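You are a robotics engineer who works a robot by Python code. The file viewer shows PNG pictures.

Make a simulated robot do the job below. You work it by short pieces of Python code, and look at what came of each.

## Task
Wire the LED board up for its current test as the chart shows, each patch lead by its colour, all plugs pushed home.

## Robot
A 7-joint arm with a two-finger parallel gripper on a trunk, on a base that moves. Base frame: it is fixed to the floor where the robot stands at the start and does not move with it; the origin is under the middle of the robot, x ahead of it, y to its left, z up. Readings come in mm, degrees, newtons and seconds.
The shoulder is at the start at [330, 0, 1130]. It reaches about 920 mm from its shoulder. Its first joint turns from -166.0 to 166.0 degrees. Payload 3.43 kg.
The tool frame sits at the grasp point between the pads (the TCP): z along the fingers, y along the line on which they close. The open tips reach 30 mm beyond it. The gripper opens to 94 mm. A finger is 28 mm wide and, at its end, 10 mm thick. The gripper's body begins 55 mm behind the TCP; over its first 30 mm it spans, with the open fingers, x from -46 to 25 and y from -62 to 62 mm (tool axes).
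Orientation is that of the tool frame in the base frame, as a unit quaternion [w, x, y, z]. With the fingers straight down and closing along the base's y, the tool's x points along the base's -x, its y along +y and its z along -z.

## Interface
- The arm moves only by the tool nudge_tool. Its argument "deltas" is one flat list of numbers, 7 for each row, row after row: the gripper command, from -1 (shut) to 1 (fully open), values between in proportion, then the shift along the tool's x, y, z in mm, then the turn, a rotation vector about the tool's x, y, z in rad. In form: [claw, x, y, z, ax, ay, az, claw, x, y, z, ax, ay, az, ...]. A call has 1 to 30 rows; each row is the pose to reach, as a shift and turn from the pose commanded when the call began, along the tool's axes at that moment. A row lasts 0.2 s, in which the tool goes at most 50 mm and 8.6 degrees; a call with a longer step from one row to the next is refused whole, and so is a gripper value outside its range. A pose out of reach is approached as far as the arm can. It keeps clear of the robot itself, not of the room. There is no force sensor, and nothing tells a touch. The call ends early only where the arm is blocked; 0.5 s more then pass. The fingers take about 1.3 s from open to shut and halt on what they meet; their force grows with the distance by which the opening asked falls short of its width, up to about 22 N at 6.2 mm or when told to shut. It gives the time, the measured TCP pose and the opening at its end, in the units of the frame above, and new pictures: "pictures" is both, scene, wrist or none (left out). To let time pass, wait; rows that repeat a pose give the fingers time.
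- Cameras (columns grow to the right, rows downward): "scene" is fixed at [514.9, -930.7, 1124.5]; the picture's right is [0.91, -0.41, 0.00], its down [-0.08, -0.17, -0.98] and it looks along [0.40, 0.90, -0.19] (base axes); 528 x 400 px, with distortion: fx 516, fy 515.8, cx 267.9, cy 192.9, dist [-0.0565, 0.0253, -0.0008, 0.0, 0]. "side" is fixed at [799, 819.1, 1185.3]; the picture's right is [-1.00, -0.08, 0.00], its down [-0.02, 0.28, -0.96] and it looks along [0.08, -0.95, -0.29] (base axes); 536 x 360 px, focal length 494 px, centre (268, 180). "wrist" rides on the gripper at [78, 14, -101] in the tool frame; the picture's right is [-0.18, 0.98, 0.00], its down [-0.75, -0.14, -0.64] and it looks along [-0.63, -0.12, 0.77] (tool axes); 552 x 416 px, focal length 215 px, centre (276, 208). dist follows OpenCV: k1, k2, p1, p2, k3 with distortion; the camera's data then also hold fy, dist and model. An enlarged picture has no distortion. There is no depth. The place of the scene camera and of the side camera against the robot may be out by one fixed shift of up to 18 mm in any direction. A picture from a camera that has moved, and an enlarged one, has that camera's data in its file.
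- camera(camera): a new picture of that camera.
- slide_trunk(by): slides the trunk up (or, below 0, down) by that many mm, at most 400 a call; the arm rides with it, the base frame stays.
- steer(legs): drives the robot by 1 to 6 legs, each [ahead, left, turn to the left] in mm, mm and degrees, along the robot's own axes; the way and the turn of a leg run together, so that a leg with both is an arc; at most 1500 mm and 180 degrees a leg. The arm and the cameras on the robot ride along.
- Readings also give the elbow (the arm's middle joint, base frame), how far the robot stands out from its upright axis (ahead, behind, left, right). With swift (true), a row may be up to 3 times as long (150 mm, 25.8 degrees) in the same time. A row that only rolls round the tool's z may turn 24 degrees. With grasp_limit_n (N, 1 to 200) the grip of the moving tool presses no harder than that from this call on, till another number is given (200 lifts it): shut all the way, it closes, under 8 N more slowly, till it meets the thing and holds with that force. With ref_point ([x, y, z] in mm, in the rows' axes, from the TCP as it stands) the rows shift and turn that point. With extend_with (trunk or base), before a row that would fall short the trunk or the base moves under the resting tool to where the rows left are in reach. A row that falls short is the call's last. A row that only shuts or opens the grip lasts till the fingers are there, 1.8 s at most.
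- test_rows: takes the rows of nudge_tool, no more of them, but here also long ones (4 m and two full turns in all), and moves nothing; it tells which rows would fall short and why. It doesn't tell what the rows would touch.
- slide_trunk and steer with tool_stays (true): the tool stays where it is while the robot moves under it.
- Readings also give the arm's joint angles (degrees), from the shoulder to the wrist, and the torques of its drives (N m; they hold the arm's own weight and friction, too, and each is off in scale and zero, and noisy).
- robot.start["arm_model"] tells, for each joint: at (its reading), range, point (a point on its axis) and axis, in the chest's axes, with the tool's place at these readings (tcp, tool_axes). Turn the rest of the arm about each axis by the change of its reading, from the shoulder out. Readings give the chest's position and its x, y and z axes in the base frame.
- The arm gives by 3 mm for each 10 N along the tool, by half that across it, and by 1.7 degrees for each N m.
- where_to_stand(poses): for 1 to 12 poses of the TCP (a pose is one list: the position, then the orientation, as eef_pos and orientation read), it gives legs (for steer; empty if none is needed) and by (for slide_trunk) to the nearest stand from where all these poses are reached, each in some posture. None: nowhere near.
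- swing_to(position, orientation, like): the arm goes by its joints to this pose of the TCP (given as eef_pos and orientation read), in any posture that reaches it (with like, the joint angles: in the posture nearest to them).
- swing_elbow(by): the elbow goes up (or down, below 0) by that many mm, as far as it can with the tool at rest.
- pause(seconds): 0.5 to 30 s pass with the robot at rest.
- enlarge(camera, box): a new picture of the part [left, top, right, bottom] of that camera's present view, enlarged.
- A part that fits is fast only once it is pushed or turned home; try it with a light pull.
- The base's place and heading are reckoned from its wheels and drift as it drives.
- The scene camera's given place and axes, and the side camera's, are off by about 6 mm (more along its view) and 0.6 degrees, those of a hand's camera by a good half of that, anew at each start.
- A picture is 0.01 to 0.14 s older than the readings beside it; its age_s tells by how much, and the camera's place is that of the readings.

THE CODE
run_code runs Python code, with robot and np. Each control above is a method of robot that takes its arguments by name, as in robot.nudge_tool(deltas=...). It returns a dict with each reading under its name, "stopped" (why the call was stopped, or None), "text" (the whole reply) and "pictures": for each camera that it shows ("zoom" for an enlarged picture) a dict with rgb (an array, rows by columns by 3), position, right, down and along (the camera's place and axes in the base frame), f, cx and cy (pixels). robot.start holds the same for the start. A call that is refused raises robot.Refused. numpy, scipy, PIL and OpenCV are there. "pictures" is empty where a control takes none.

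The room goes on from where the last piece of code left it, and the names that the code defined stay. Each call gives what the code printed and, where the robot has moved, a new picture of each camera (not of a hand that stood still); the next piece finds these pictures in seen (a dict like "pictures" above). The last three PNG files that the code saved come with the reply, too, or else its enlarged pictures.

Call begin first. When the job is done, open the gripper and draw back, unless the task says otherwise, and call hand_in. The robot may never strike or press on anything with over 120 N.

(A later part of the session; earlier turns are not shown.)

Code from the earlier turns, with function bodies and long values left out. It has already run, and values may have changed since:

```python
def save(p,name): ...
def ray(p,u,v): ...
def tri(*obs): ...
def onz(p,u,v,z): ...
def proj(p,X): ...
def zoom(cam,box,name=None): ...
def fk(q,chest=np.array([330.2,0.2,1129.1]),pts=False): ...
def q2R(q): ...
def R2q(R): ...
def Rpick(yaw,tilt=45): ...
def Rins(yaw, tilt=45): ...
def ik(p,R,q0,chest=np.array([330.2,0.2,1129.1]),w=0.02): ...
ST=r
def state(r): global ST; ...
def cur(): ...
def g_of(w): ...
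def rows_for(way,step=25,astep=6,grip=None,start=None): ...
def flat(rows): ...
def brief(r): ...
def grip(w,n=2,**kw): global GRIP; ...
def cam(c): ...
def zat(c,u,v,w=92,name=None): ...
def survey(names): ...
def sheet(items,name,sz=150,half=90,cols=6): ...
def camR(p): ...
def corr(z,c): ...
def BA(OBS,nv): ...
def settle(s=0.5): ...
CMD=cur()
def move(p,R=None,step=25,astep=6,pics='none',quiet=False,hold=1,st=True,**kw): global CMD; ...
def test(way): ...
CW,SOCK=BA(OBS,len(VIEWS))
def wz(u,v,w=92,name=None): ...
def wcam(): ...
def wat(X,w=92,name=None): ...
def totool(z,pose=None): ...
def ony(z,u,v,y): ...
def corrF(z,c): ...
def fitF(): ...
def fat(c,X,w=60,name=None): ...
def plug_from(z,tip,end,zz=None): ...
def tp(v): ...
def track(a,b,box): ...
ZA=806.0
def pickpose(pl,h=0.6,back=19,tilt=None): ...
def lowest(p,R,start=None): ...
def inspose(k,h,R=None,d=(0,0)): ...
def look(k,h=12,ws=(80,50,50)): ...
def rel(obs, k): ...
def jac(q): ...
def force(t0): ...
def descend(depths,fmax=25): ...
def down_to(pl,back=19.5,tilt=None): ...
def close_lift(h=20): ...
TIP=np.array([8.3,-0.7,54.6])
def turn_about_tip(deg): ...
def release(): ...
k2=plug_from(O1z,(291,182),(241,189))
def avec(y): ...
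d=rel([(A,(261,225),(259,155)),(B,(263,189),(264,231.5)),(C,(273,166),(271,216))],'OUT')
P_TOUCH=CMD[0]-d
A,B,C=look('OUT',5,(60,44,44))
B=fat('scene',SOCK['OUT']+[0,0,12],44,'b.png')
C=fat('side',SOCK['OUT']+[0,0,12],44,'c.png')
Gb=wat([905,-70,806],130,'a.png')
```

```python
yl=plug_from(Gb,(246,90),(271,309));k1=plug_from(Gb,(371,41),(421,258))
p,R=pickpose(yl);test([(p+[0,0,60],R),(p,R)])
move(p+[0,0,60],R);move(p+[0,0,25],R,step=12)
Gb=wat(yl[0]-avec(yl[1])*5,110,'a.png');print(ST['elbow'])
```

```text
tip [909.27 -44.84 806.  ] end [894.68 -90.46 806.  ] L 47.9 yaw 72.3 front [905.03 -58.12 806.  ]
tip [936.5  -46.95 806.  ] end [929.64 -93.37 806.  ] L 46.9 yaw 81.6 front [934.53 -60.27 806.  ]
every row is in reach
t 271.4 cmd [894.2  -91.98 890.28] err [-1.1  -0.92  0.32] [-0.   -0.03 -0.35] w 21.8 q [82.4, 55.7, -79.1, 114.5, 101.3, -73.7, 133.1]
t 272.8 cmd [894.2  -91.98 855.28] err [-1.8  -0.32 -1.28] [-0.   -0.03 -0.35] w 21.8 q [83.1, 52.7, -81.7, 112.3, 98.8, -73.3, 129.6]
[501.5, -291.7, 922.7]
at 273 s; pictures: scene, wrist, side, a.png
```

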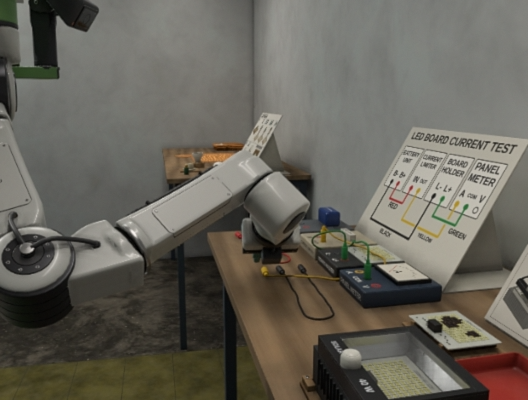

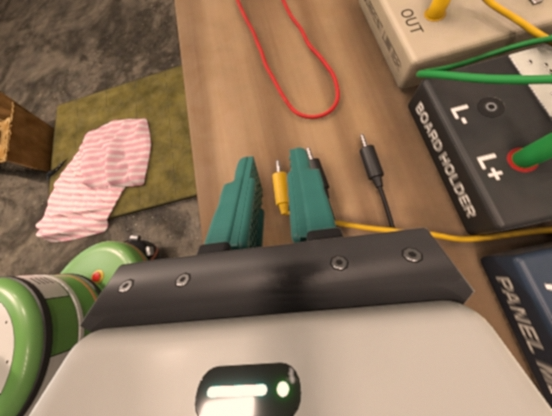

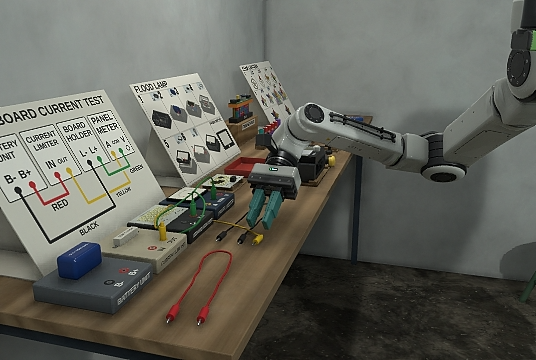

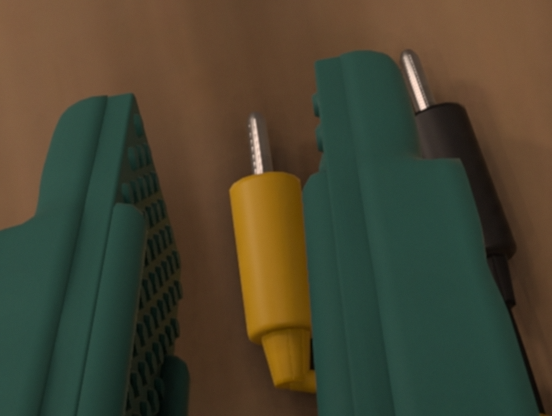

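```python
yl=plug_from(Gb,(255,112),(292,385))
down_to(yl,back=19)
Gb=wat(tp([0,0,45]),110,'a.png')
close_lift(20)
Hb=wat(tp([0,0,45]),110,'b.png');D=fat('side',tp([0,0,40]),80,'c.png')
```

```text
tip [907.52 -45.38 806.  ] end [893.32 -91.14 806.  ] L 47.9 yaw 72.8 front [903.38 -58.71 806.  ]
2 [-0.85 -0.34  2.62] [-0.12 -0.04  0.49]
1 [-0.95  0.56  1.62] [0.   0.13 0.23]
0 [-0.75  0.16  0.32] [-0.22 -0.19  0.59]
-1 [-1.15 -0.84  0.32] [0.05 0.07 0.16]
-2 [-1.05 -1.04 -0.18] [-0.29 -0.3   2.98]
t 281.9 cmd [893.85 -92.66 829.37] err [-0.95 -1.14  0.93] [-0.1   0.08 -0.16] w 21.8 q [83.3, 51.5, -83.8, 109.8, 98.2, -72.7, 126.1]
t 283.1 pos [892.8, -92.9, 830.6] w 10.6 q [83.2, 51.6, -83.7, 109.8, 98.2, -72.7, 126.2] stop None
t 285.0 cmd [893.85 -92.66 849.37] err [-1.05 -0.54  0.53] [ 0.05  0.06 -0.15] w 10.6 q [83.0, 52.8, -82.2, 111.4, 99.1, -73.3, 128.3]
at 285 s; pictures: scene, wrist, side, a.png, b.png, c.png
```

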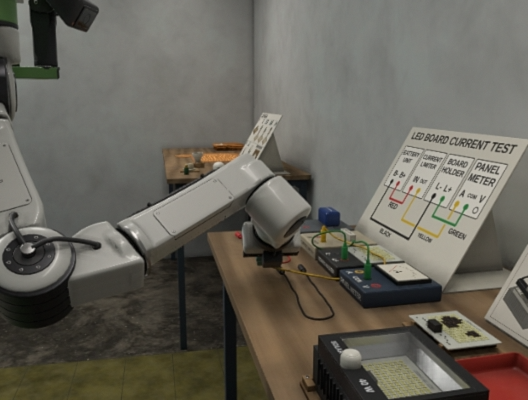

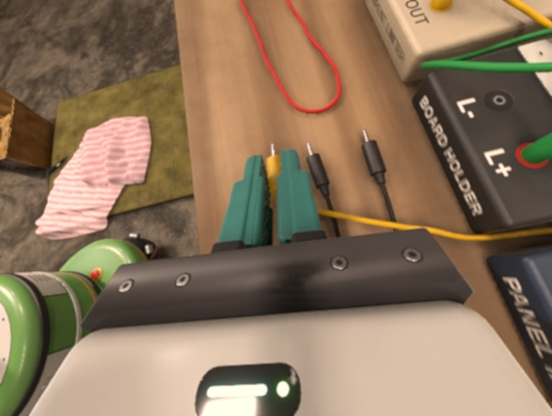

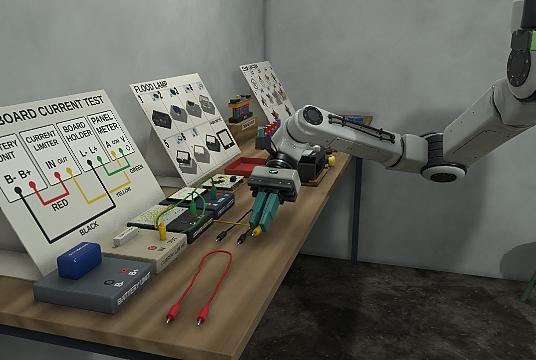

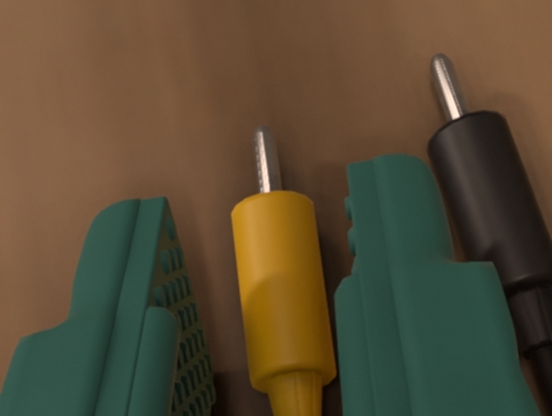

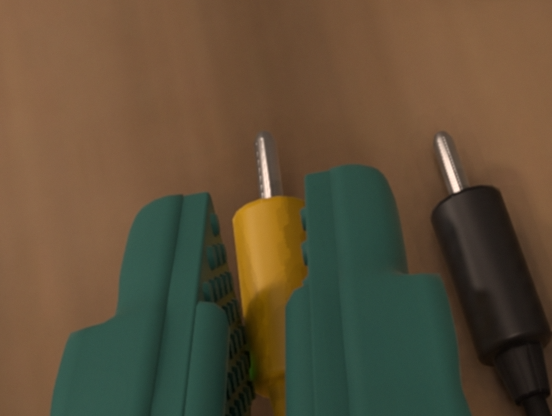

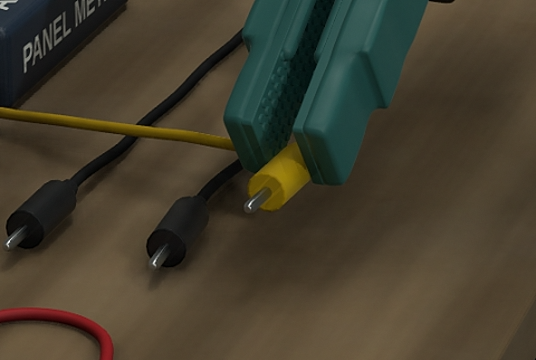

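```python
move(CMD[0]+[15,-20,65],step=15)
p,R=inspose('A',65,d=(-75,25));print(p,lowest(p,R));test([(p,R)])
move(p,R,astep=5)
move(*inspose('A',30,d=(-20,3)),step=10)
move(*inspose('A',10,d=(0.7,0.3)),step=8)
A,B,C=look('A',6,(70,44,44))
for z in (A,B,C): print(proj(z,SOCK['A']),proj(z,tp(TIP)))
```

```text
t 286.9 cmd [ 908.85 -112.66  914.37] err [-2.35 -0.84  0.33] [ 0.09  0.09 -0.23] w 10.6 q [79.8, 58.9, -75.0, 110.2, 105.3, -75.8, 131.6]
[ 926.25 -172.27  944.5 ] [982.49 969.87 965.29 908.24 966.4  962.11 925.44 925.44 904.01 885.69 881.15]
every row is in reach
t 292.8 cmd [ 926.25 -172.27  944.5 ] err [-1.15  0.17  0.4 ] [-0.16  0.01 -0.09] w 10.6 q [78.8, 80.1, -96.8, 130.8, 46.0, -77.0, 67.9]
t 295.2 cmd [ 981.25 -194.27  909.5 ] err [-2.05 -0.53  0.9 ] [-0.02 -0.01 -0.17] w 10.6 q [73.7, 78.1, -98.1, 117.7, 44.9, -70.7, 63.0]
t 296.9 cmd [1001.95 -196.97  889.5 ] err [-0.85 -0.73  0.6 ] [-0.09 -0.   -0.31] w 10.6 q [71.1, 76.3, -98.8, 112.5, 43.7, -68.5, 61.6]
[269.49 153.4 ] [274.13 251.93]
[262.55 236.26] [266.02 169.89]
[269.09 210.86] [268.45 154.78]
at 297 s; pictures: scene, wrist, side, a.png, b.png, c.png
```

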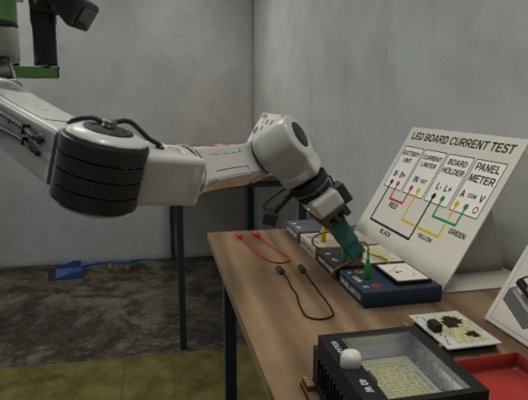

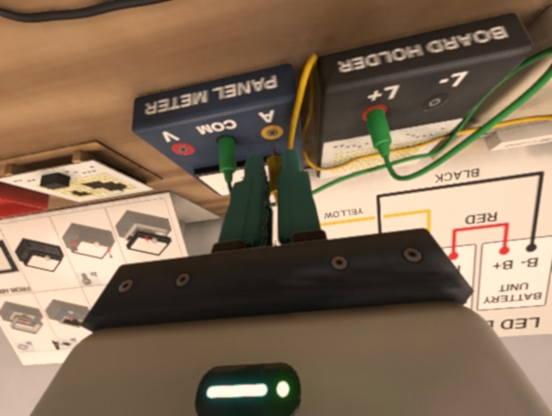

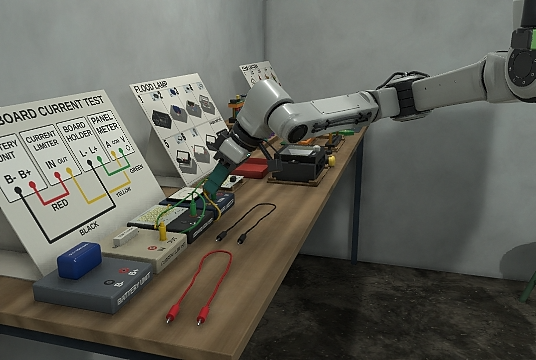

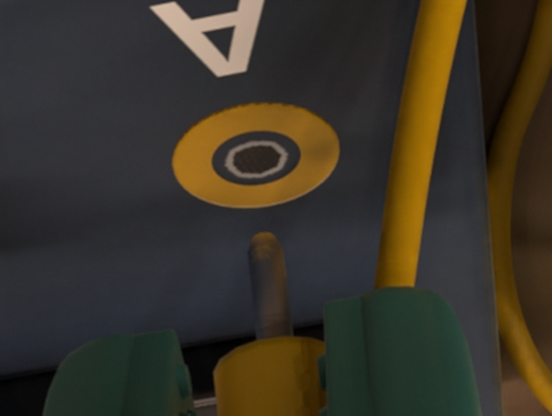

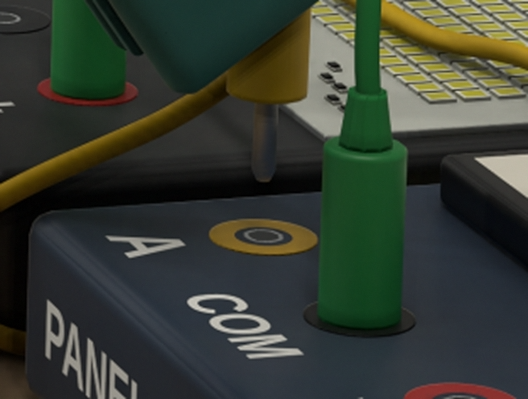

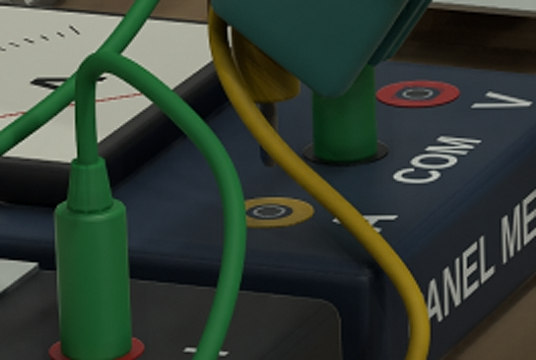

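```python
d=rel([(A,(263,232),(256,159.5)),(B,(263,183),(263,236.5)),(C,(268,168),(268,211.5))],'A')
P_TOUCH=CMD[0]-d
move(P_TOUCH+[0,0,2],step=3);T0=np.array(ST['joint torques'])
descend([0,2,4,6,8],6)
A,B,C=look('A',5,(70,44,44))
```

```text
tip-socket [-0.37  0.01  8.3 ] [0.14, 0.09, 0.07]
t 298.4 cmd [1002.32 -196.98  883.2 ] err [-0.52  0.28  0.7 ] [-0.09 -0.   -0.31] w 10.6 q [71.0, 75.7, -99.2, 112.0, 43.0, -68.1, 61.4]
depth 0 meas [-0.02 -1.42  0.8 ] F [-0.29  0.04  0.18] w 10.6
depth 2 meas [-0.92 -1.92 -1.  ] F [-0.43  0.19  0.14] w 10.6
depth 4 meas [-0.22 -1.92 -2.6 ] F [-0.65  0.22  1.7 ] w 10.6
depth 6 meas [-1.62 -0.72 -5.  ] F [ 1.33 -0.47  3.01] w 10.6
depth 8 meas [-1.42 -0.42 -6.7 ] F [-0.24  0.02  3.16] w 10.6
at 304 s; pictures: scene, wrist, side, a.png, b.png, c.png
```

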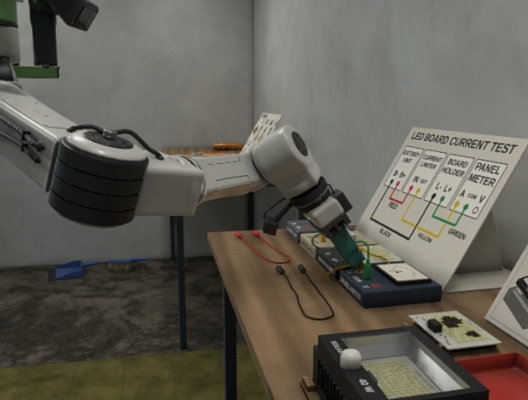

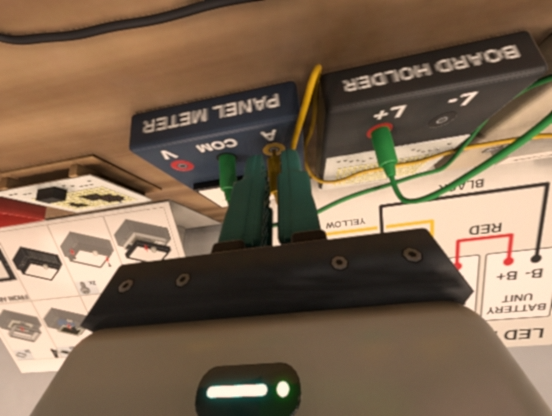

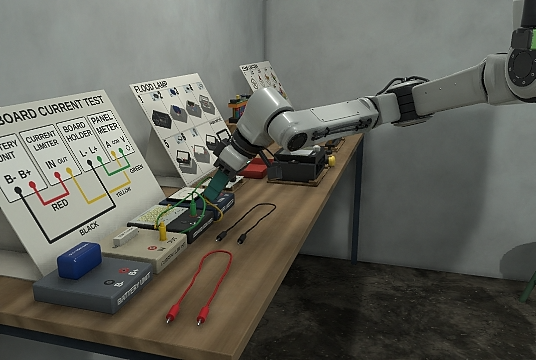

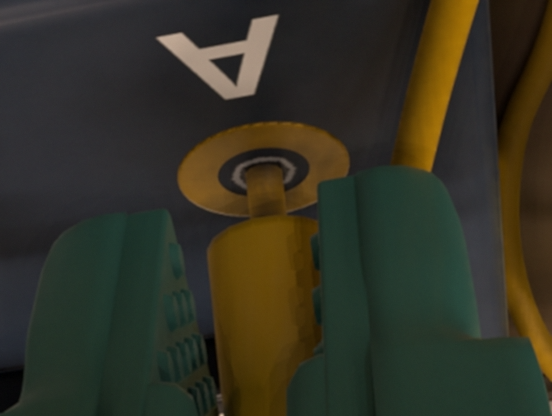

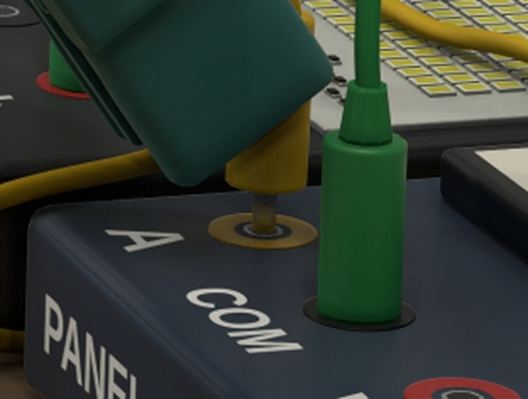

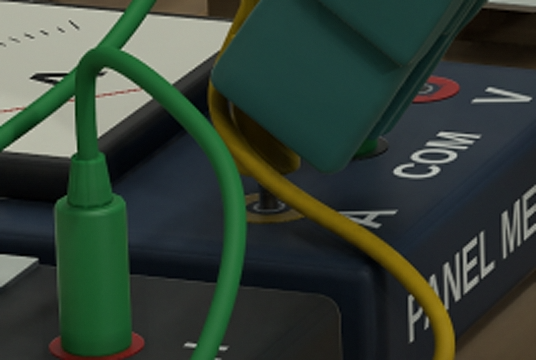

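```python
descend([10,12,14,16,17.5,19,20.5,22],15)
A,B,C=look('A',5,(70,44,44))
```

```text
depth 10 meas [-0.42 -1.02 -8.1 ] F [-0.7   0.58  4.44] w 10.6
depth 12 meas [-0.52 -1.12 -8.6 ] F [-1.13  0.78  6.27] w 10.6
depth 14 meas [-1.32 -1.32 -9.6 ] F [-1.22  0.69  7.81] w 10.6
depth 16 meas [-0.22 -0.52 -9.2 ] F [-0.76  0.41  9.36] w 10.6
depth 17.5 meas [-0.02 -0.32 -9.6 ] F [ 0.5  -0.11 11.28] w 10.8
depth 19 meas [ -1.02  -0.32 -13.6 ] F [-0.97  0.22  9.16] w 10.8
depth 20.5 meas [ -0.72  -2.32 -14.3 ] F [ 0.05 -1.52  9.55] w 10.8
depth 22 meas [ -0.72  -2.42 -14.3 ] F [-1.89  0.11 12.39] w 10.8
at 312 s; pictures: scene, wrist, side, a.png, b.png, c.png
```

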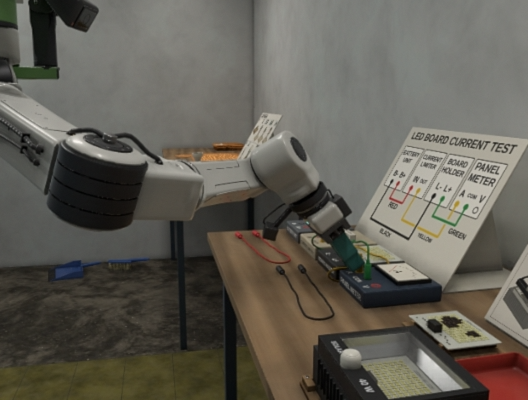

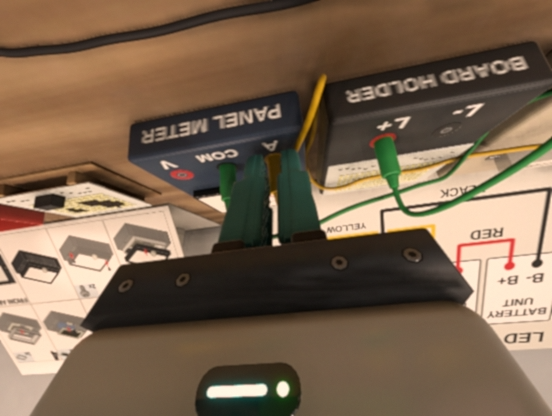

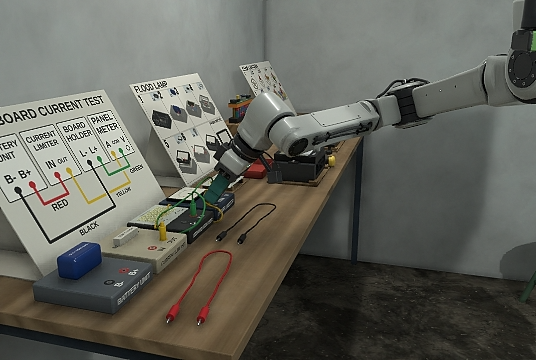

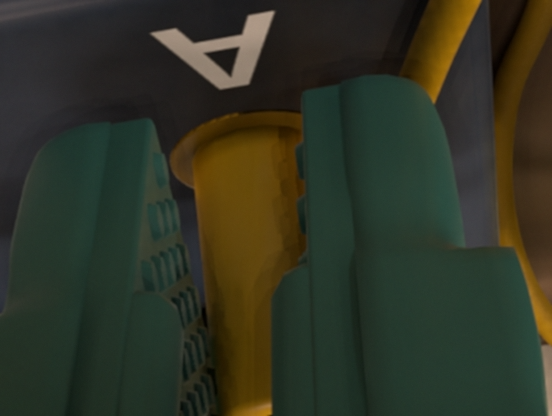

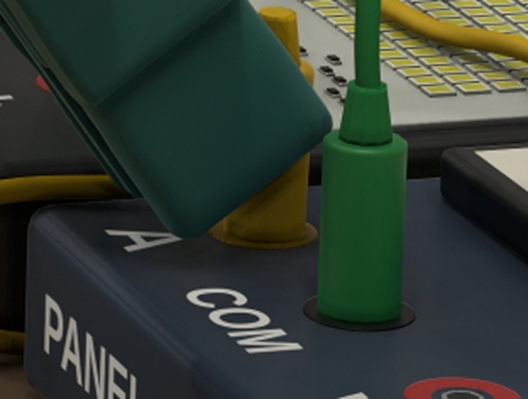

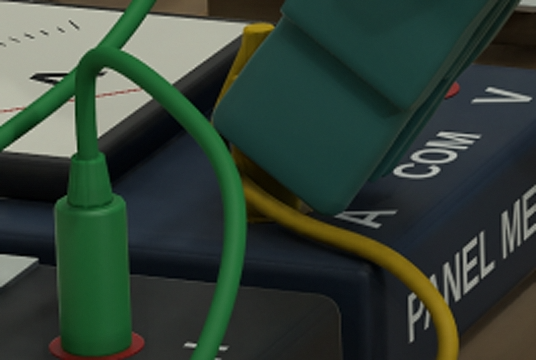

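```python
descend([17,15.3])
release()
B=fat('scene',SOCK['A']+[0,0,12],44,'b.png')
move([940,-130,980],Rins(-12,10))
move([950,-70,960],Rpick(78,0))
move([950,-85,915],Rpick(78,15))
Gb=wat([955,-70,806],160,'a.png')
D=fat('side',[1000,-130,830],130,'c.png')
```

```text
depth 17 meas [ -0.42  -2.42 -14.2 ] F [-0.39  0.11  5.23] w 10.8
depth 15.3 meas [ -0.72  -2.42 -14.1 ] F [ 1.79 -0.83  1.32] w 10.8
t 315.4 pos [1001.8, -199.2, 867.2] w 21.9 q [71.1, 74.6, -100.8, 111.2, 41.1, -66.9, 61.9] stop None
t 319.1 cmd [ 968.66 -189.82  950.04] err [0.44 0.32 0.26] [-0.22 -0.21 -0.34] w 21.9 q [74.7, 81.8, -94.3, 122.1, 49.5, -73.9, 64.1]
t 321.2 cmd [ 940. -130.  980.] err [-0.3  1.  -0.4] [-0.19  0.1  -0.23] w 21.9 q [64.4, 90.6, -85.5, 116.7, 83.4, -89.5, 64.4]
t 325.5 cmd [950. -70. 960.] err [-0.5 -1.3  0.8] [-0.07  0.09 -0.18] w 21.9 q [53.9, 86.7, -84.7, 109.1, 88.7, -96.2, 156.9]
t 327.3 cmd [950. -85. 915.] err [-0.7 -1.  -0.4] [-0.23 -0.11 -0.05] w 21.9 q [61.2, 76.9, -83.4, 108.8, 87.3, -87.6, 148.5]
at 327 s; pictures: scene, wrist, side, b.png, a.png, c.png
```

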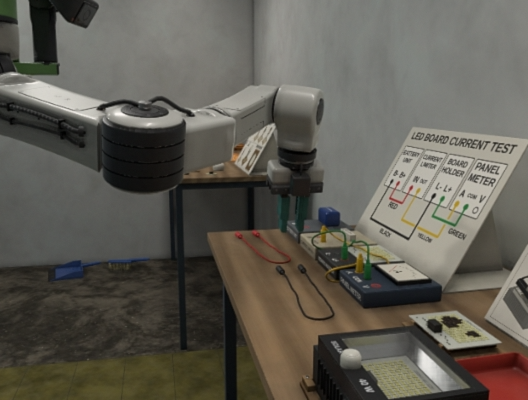

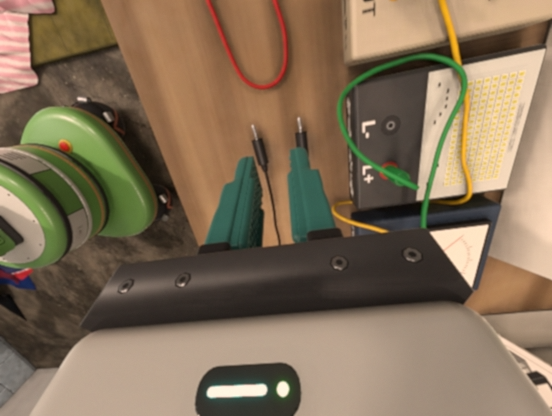

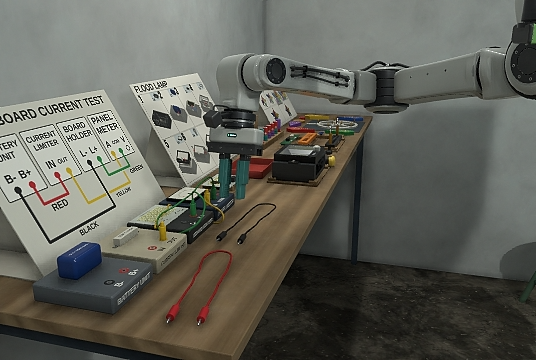

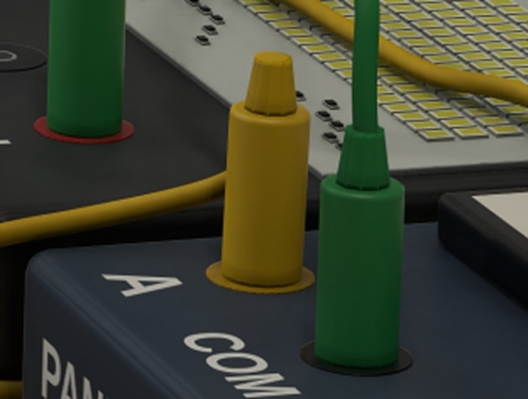

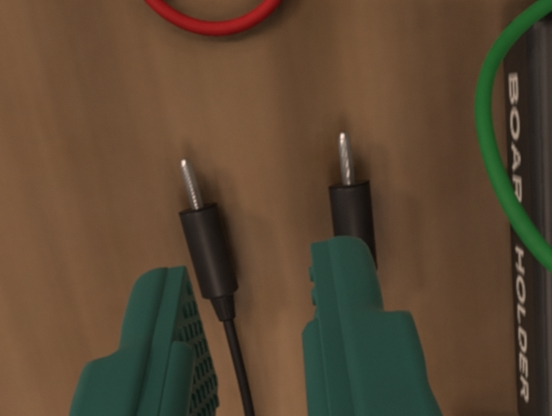

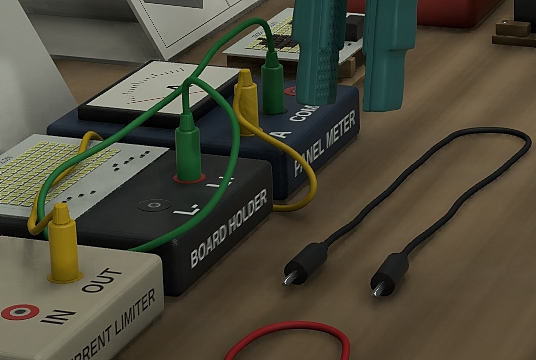

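```python
k1=plug_from(Gb,(184,159),(226,319))
t=onz(Gb,343,132,ZA);f=onz(Gb,350,186,ZA);print(t,f,k2)
k2=(k2[0]+[0.5,0,0],71.0)
grip(24)
p,R=pickpose(k2);test([(p+[-15,0,90],R),(p,R)])
move(p+[-15,0,90],R);move(p+[-5,0,50],R,step=12);t0=np.array(ST['joint torques']);move(p+[0,0,25],R,step=8);print(force(t0))
Gb=wat(k2[0]-avec(k2[1])*5,110,'a.png');print(ST['elbow'])
D=fat('side',[990,-130,850],110,'c.png')
```

```text
tip [935.84 -47.96 806.  ] end [928.45 -94.72 806.  ] L 47.3 yaw 81.0 front [933.71 -61.46 806.  ]
[979.65 -58.26 806.  ] [976.71 -72.32 806.  ] (array([975.76, -70.86, 806.  ]), np.float64(75.00896657518815))
t 328.6 pos [949.0, -85.6, 914.8] w 23.8 q [61.2, 76.9, -83.4, 108.9, 87.3, -87.7, 148.5] stop None
every row is in reach
t 331.5 cmd [ 949.69 -104.47  920.28] err [-0.79  0.17  1.42] [-0.1   0.03  0.11] w 23.8 q [72.9, 59.1, -72.2, 104.2, 102.8, -74.8, 132.4]
t 333.4 cmd [ 959.69 -104.47  880.28] err [-0.89  0.47  0.22] [-0.1   0.03  0.11] w 23.8 q [71.6, 56.3, -73.6, 99.9, 100.5, -74.2, 127.9]
t 335.2 cmd [ 964.69 -104.47  855.28] err [-1.49  0.07 -0.48] [-0.1   0.03  0.11] w 23.8 q [70.8, 54.8, -74.9, 96.9, 99.6, -73.2, 124.8]
[ 0.3  -0.26 -0.11]
[566.7, -283.4, 948.1]
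at 335 s; pictures: scene, wrist, side, a.png, c.png
```

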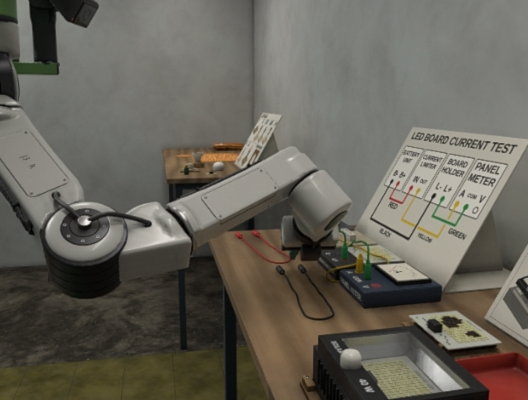

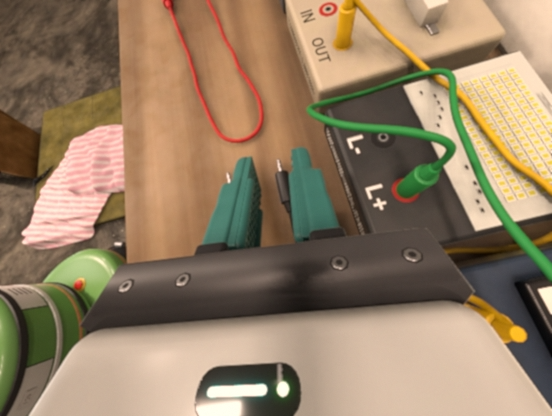

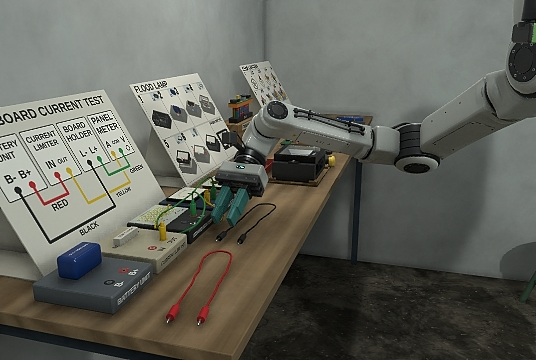

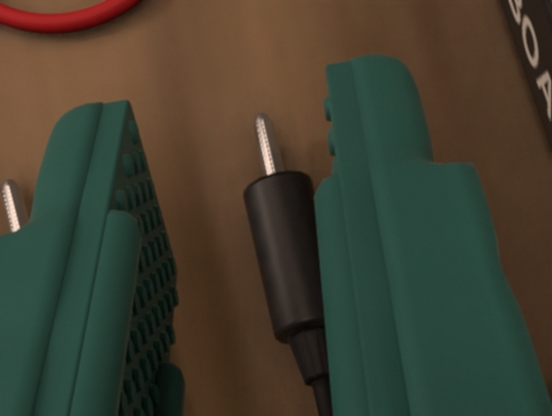

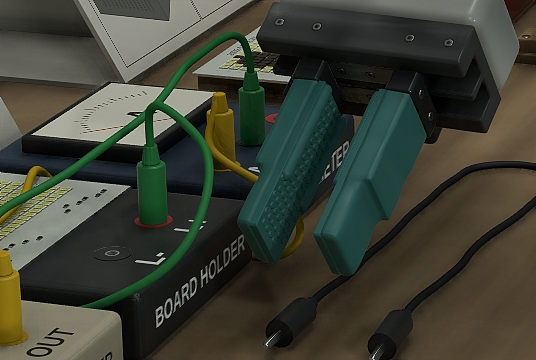

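```python
k2m=plug_from(Gb,(262,114),(317,378))
c1=k2m[0]-avec(k2m[1])*19;k2=(c1+avec(74)*19,74.0)
down_to(k2,back=19)
Gb=wat(tp([0,0,45]),110,'a.png')
close_lift(20)
Hb=wat(tp([0,0,45]),110,'b.png');D=fat('side',tp([0,0,40]),80,'c.png')
```

```text
tip [979.87 -59.07 806.  ] end [ 967.91 -104.66  806.  ] L 47.1 yaw 75.3 front [976.43 -72.19 806.  ]
2 [-2.05  0.67  1.72] [ 0.13  0.11 -0.1 ]
1 [-0.85 -0.63  1.62] [ 0.13  0.02 -0.2 ]
0 [-0.95 -0.03  0.22] [ 0.22  0.04 -0.27]
-1 [-0.85 -0.13 -0.18] [0.01 0.05 0.01]
-2 [-0.75 -0.53 -1.18] [-1.39 -1.57  2.92]
t 344.1 cmd [ 968.05 -106.47  829.35] err [-0.65  0.17 -0.35] [ 0.04  0.04 -0.11] w 24.0 q [68.4, 53.9, -74.4, 91.0, 100.8, -75.1, 118.3]
t 345.5 pos [967.6, -106.4, 828.7] w 10.1 q [68.4, 53.9, -74.4, 90.9, 100.8, -75.1, 118.2] stop None
t 347.4 cmd [ 968.05 -106.47  849.35] err [-1.05 -0.03 -0.15] [-0.03  0.05 -0.29] w 10.1 q [68.8, 55.7, -74.2, 92.9, 102.1, -74.9, 120.5]
at 347 s; pictures: scene, wrist, side, a.png, b.png, c.png
```

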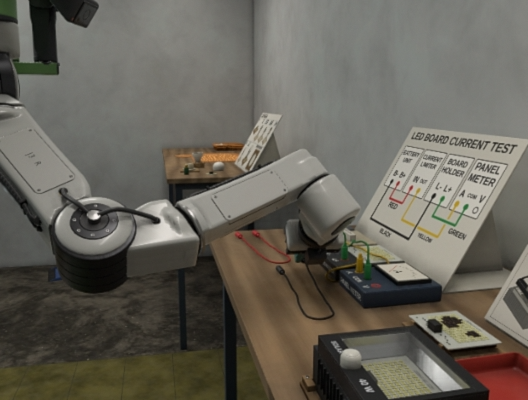

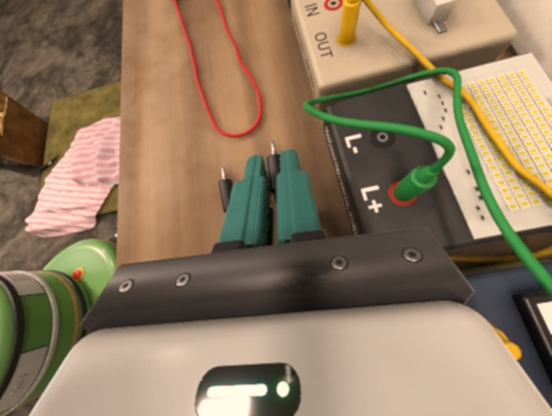

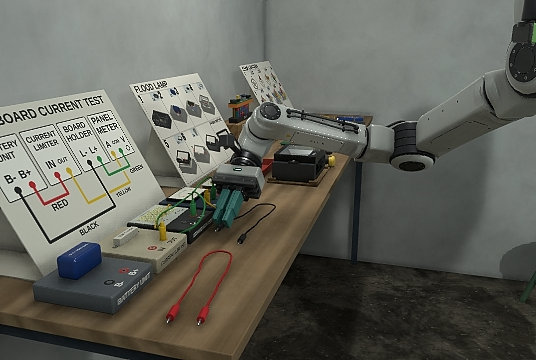

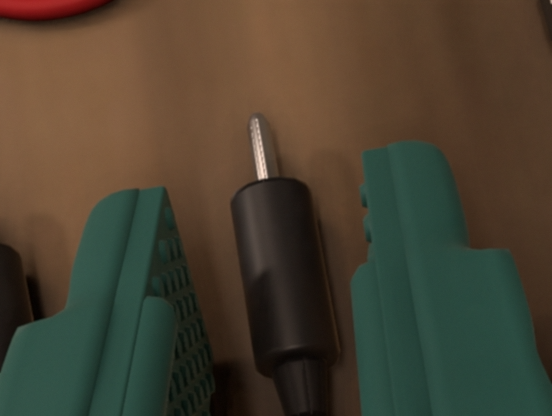

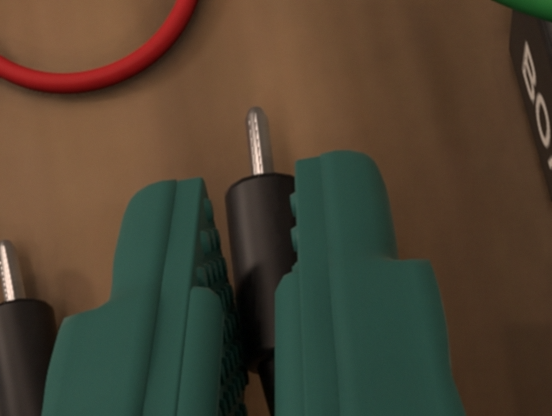

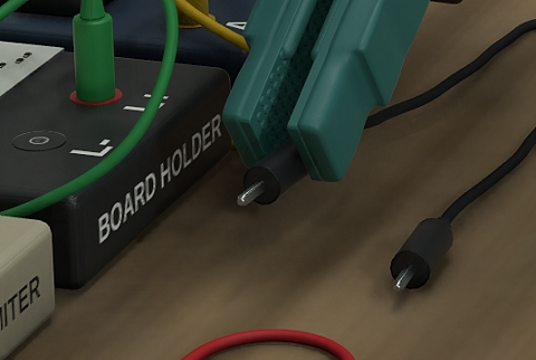

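```python
TIP=np.array([9.6,-0.7,56.5])
move(CMD[0]+[-15,-5,65],step=15)
p,R=inspose('L-',70,d=(-85,0));print(p,lowest(p,R));test([(p,R)])
move(p,R,astep=5)
move(*inspose('L-',70,d=(5,8)),step=12)
move(*inspose('L-',30,d=(5,5)),step=8)
move(*inspose('L-',10,d=(0.7,0.3)),step=6)
A,B,C=look('L-',6,(70,44,44))
for z in (A,B,C): print(proj(z,SOCK['L-']),proj(z,tp(TIP)))
```

```text
t 349.4 cmd [ 953.05 -111.47  914.35] err [-1.75 -0.13  1.45] [ 0.07 -0.   -0.04] w 10.1 q [71.7, 59.8, -71.6, 100.3, 105.5, -77.0, 127.6]
[939.96 -86.13 951.99] [989.98 977.37 972.78 908.21 966.37 965.29 925.41 925.41 907.52 885.67 884.61]
every row is in reach
t 355.3 cmd [939.96 -86.13 951.99] err [-0.96 -0.17  0.71] [-0.08  0.03  0.06] w 10.1 q [67.2, 82.4, -98.8, 132.4, 44.0, -82.1, 80.6]
t 358.0 cmd [1029.96  -78.13  951.99] err [-0.66  1.03  0.21] [-0.08  0.03  0.06] w 10.1 q [56.6, 83.1, -96.0, 114.7, 47.5, -77.0, 75.3]
t 360.0 cmd [1029.96  -81.13  911.99] err [0.04 0.53 0.51] [-0.15  0.15 -0.09] w 10.1 q [56.8, 80.5, -99.4, 113.1, 43.6, -74.5, 75.7]
t 361.9 cmd [1025.66  -85.83  891.99] err [-1.06  0.83  0.41] [-0.15  0.15 -0.09] w 10.1 q [57.8, 78.4, -101.2, 112.9, 41.0, -73.5, 75.5]
[269.62 153.55] [287.88 242.72]
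[261.83 233.36] [257.48 172.11]
[269.52 214.09] [267.76 157.58]
at 363 s; pictures: scene, wrist, side, a.png, b.png, c.png
```

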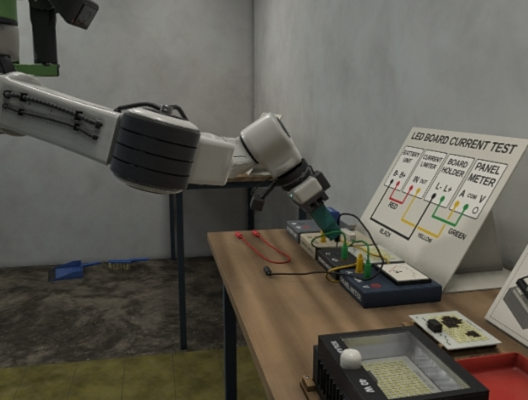

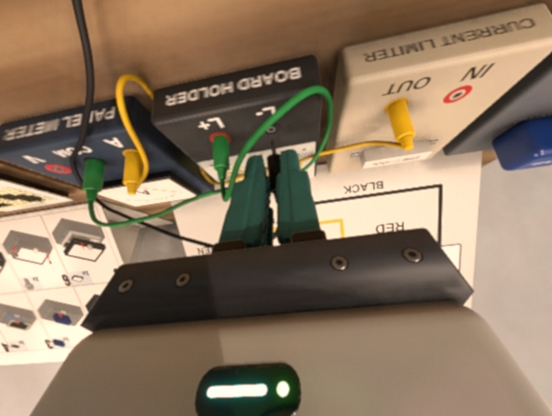

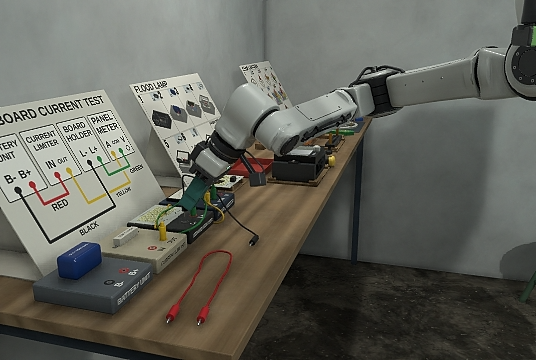

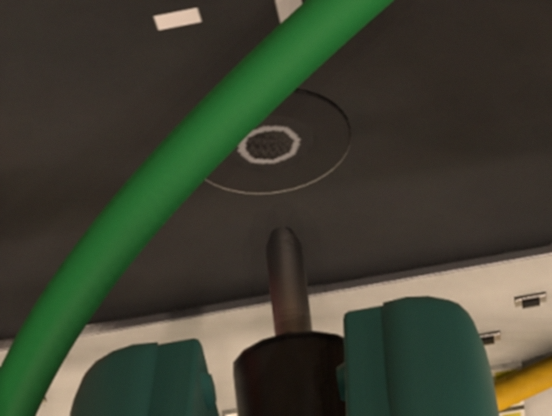

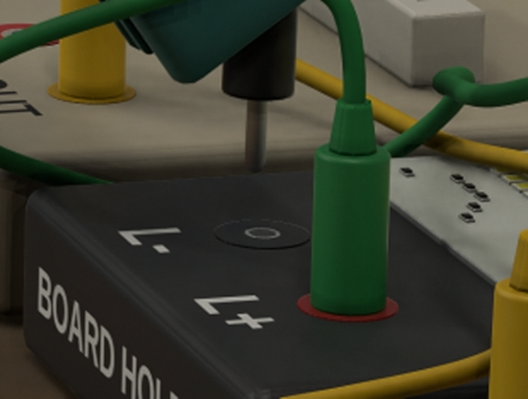

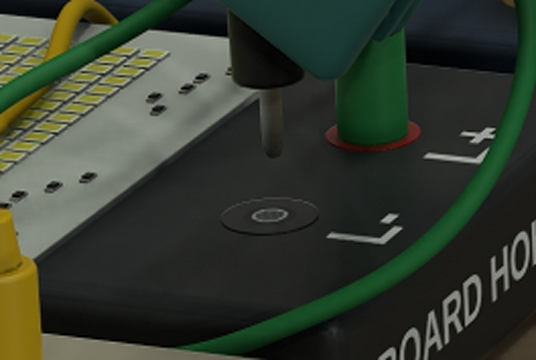

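```python
d=rel([(A,(283,227),(269,145)),(B,(256,173),(261.5,233)),(C,(273,158),(269.5,216))],'L-')
P_TOUCH=CMD[0]-d
move(P_TOUCH+[0,0,2],step=3);T0=np.array(ST['joint torques'])
descend([0,2,4,6],6)
A,B,C=look('L-',5,(70,44,44))
```

```text
tip-socket [-1.19  0.69 10.25] [0.29, 0.18, 0.21]
t 364.8 cmd [1026.85  -86.52  883.74] err [-0.25 -0.08 -0.34] [-0.1  -0.11  0.05] w 10.1 q [57.7, 78.0, -102.4, 112.0, 40.1, -72.4, 75.9]
depth 0 meas [-0.15  0.52  1.86] F [ 0.02 -0.01 -0.01] w 10.1
depth 2 meas [ 0.65  0.42 -1.44] F [ 0.08  0.01 -0.12] w 10.1
depth 4 meas [-0.65 -0.38 -3.54] F [-0.32 -0.16  1.  ] w 10.1
depth 6 meas [-0.45  0.32 -4.14] F [-0.1  -0.17  2.68] w 10.1
at 369 s; pictures: scene, wrist, side, a.png, b.png, c.png
```

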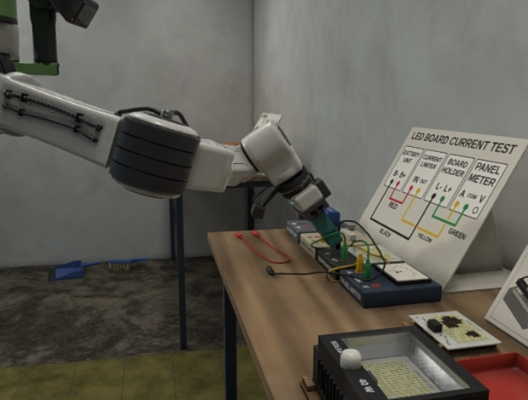

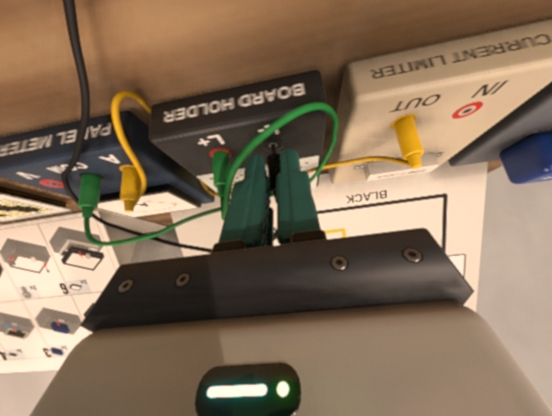

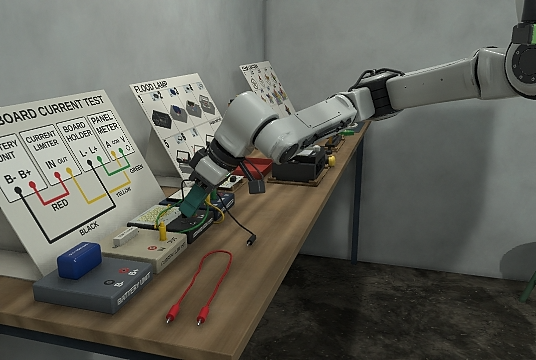

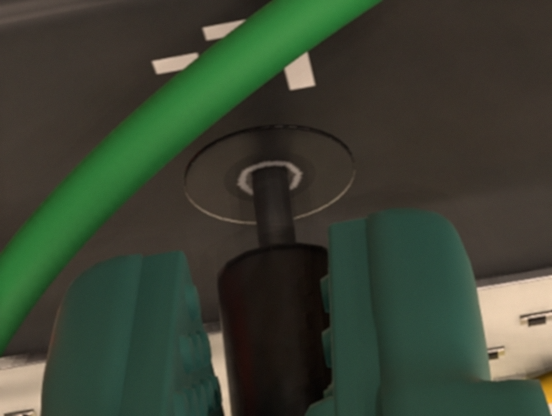

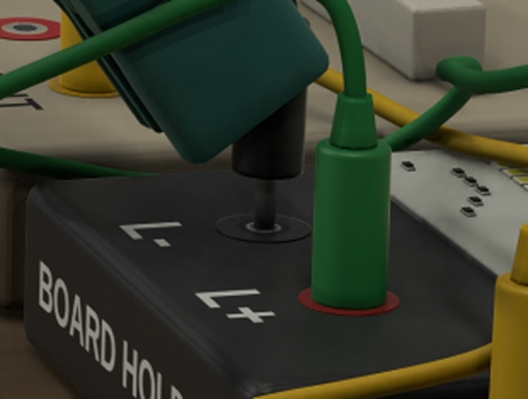

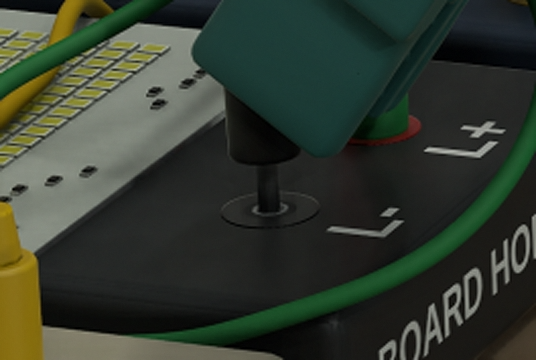

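```python
descend([8,10,12,14,16,17.5,19,20.5,22,23.5],16)
A,B,C=look('L-',5,(70,44,44))
```

```text
depth 8 meas [-1.15 -0.28 -6.44] F [-0.1 -0.4  2.8] w 10.1
depth 10 meas [-0.55  0.42 -7.34] F [-0.07 -0.55  3.17] w 10.1
depth 12 meas [-0.45 -0.48 -9.04] F [-0.44 -0.52  5.78] w 10.1
depth 14 meas [-0.05 -0.28 -9.24] F [-0.44 -0.63  7.76] w 10.1
depth 16 meas [-0.75  0.42 -8.74] F [1.27 0.16 9.81] w 10.1
depth 17.5 meas [ -0.45  -0.38 -10.14] F [-0.17 -0.53 11.61] w 10.1
depth 19 meas [  0.15   1.12 -14.64] F [-0.21 -0.54  7.98] w 10.1
depth 20.5 meas [  0.15   1.22 -15.04] F [-0.44 -0.68 10.  ] w 10.1
depth 22 meas [  0.05   1.22 -15.14] F [-1.09 -0.66 12.64] w 10.1
depth 23.5 meas [ -2.15  -0.18 -15.54] F [-1.36 -0.6  15.13] w 10.1
at 380 s; pictures: scene, wrist, side, a.png, b.png, c.png
```

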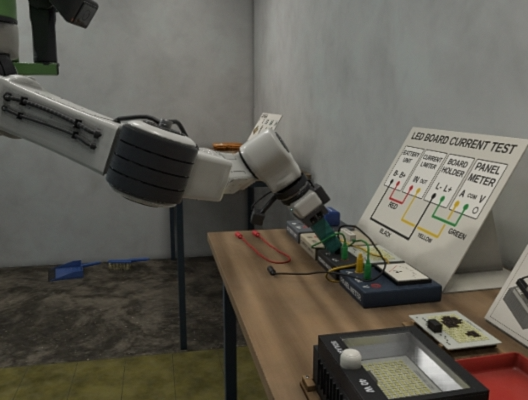

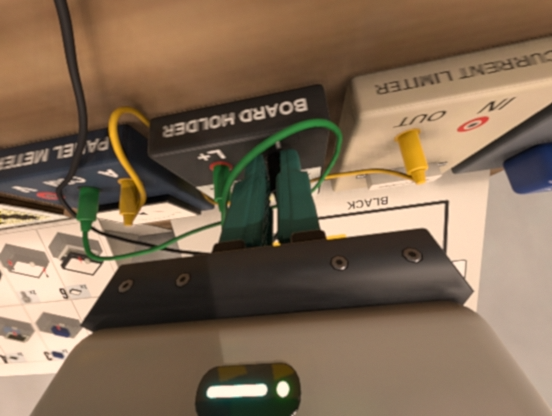

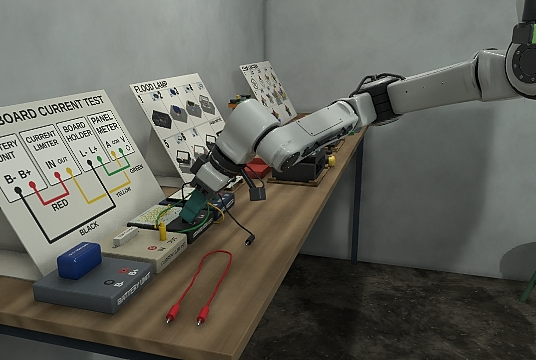

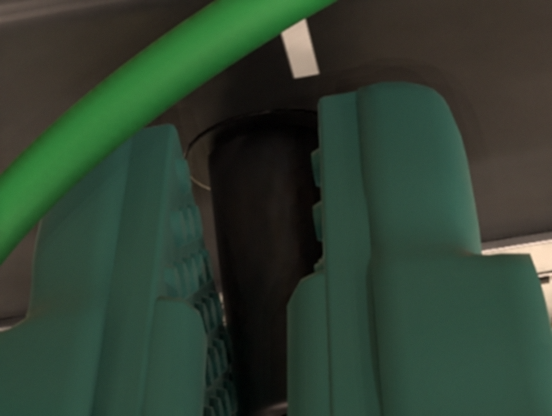

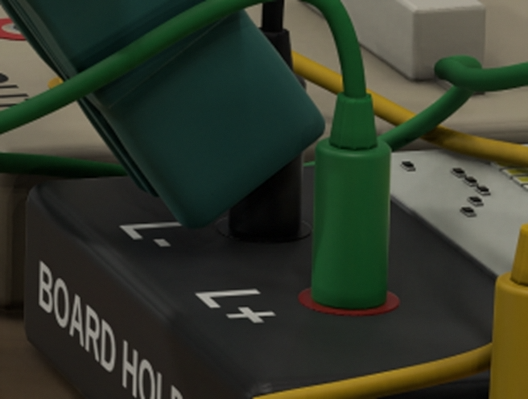

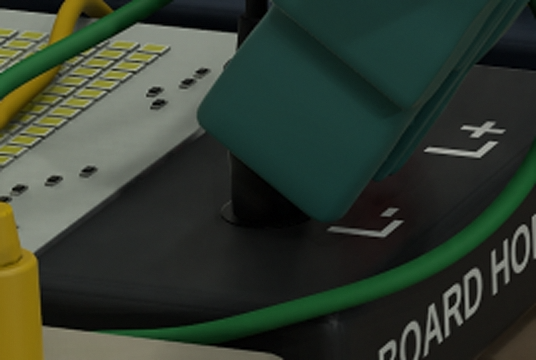

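```python
descend([17,15.5])
grip(20,n=3)
move(CMD[0]-CMD[1][:,2]*15+[0,0,10],step=6,quiet=True)
move(CMD[0]-CMD[1][:,2]*30+[0,0,50],step=10)
B=fat('scene',[1010,-130,850],130,'b.png')
move([960,-90,1000],Rins(-12,10))
move([980,-90,990],Rins(-12,0))
O1z=wz(276,110,400,'a.png')
D=fat('side',[1000,-130,840],130,'c.png')
```

```text
depth 17 meas [ -2.25  -0.28 -15.24] F [ 0.58 -0.32  2.77] w 10.1
depth 15.5 meas [ -2.15  -0.18 -15.14] F [ 0.16 -0.31  0.73] w 10.1
t 383.7 pos [1024.9, -86.8, 866.2] w 20.3 q [57.7, 75.9, -103.4, 110.8, 37.8, -71.7, 75.6] stop None
t 388.1 cmd [1001.61  -81.15  963.1 ] err [-1.21 -0.25  0.5 ] [-0.16  0.01 -0.09] w 20.3 q [60.0, 84.4, -95.1, 121.0, 48.5, -79.4, 77.0]
t 390.6 cmd [ 960.  -90. 1000.] err [-0.6  0.8  2.2] [-0.1  -0.02 -0.1 ] w 20.3 q [58.1, 90.8, -84.3, 114.1, 83.7, -91.2, 67.5]
t 392.1 cmd [980. -90. 990.] err [-1.   0.3 -0.6] [-0.1   0.13 -0.05] w 20.3 q [52.0, 90.7, -84.0, 101.1, 92.0, -95.8, 61.2]
at 392 s; pictures: scene, wrist, side, b.png, a.png, c.png
```

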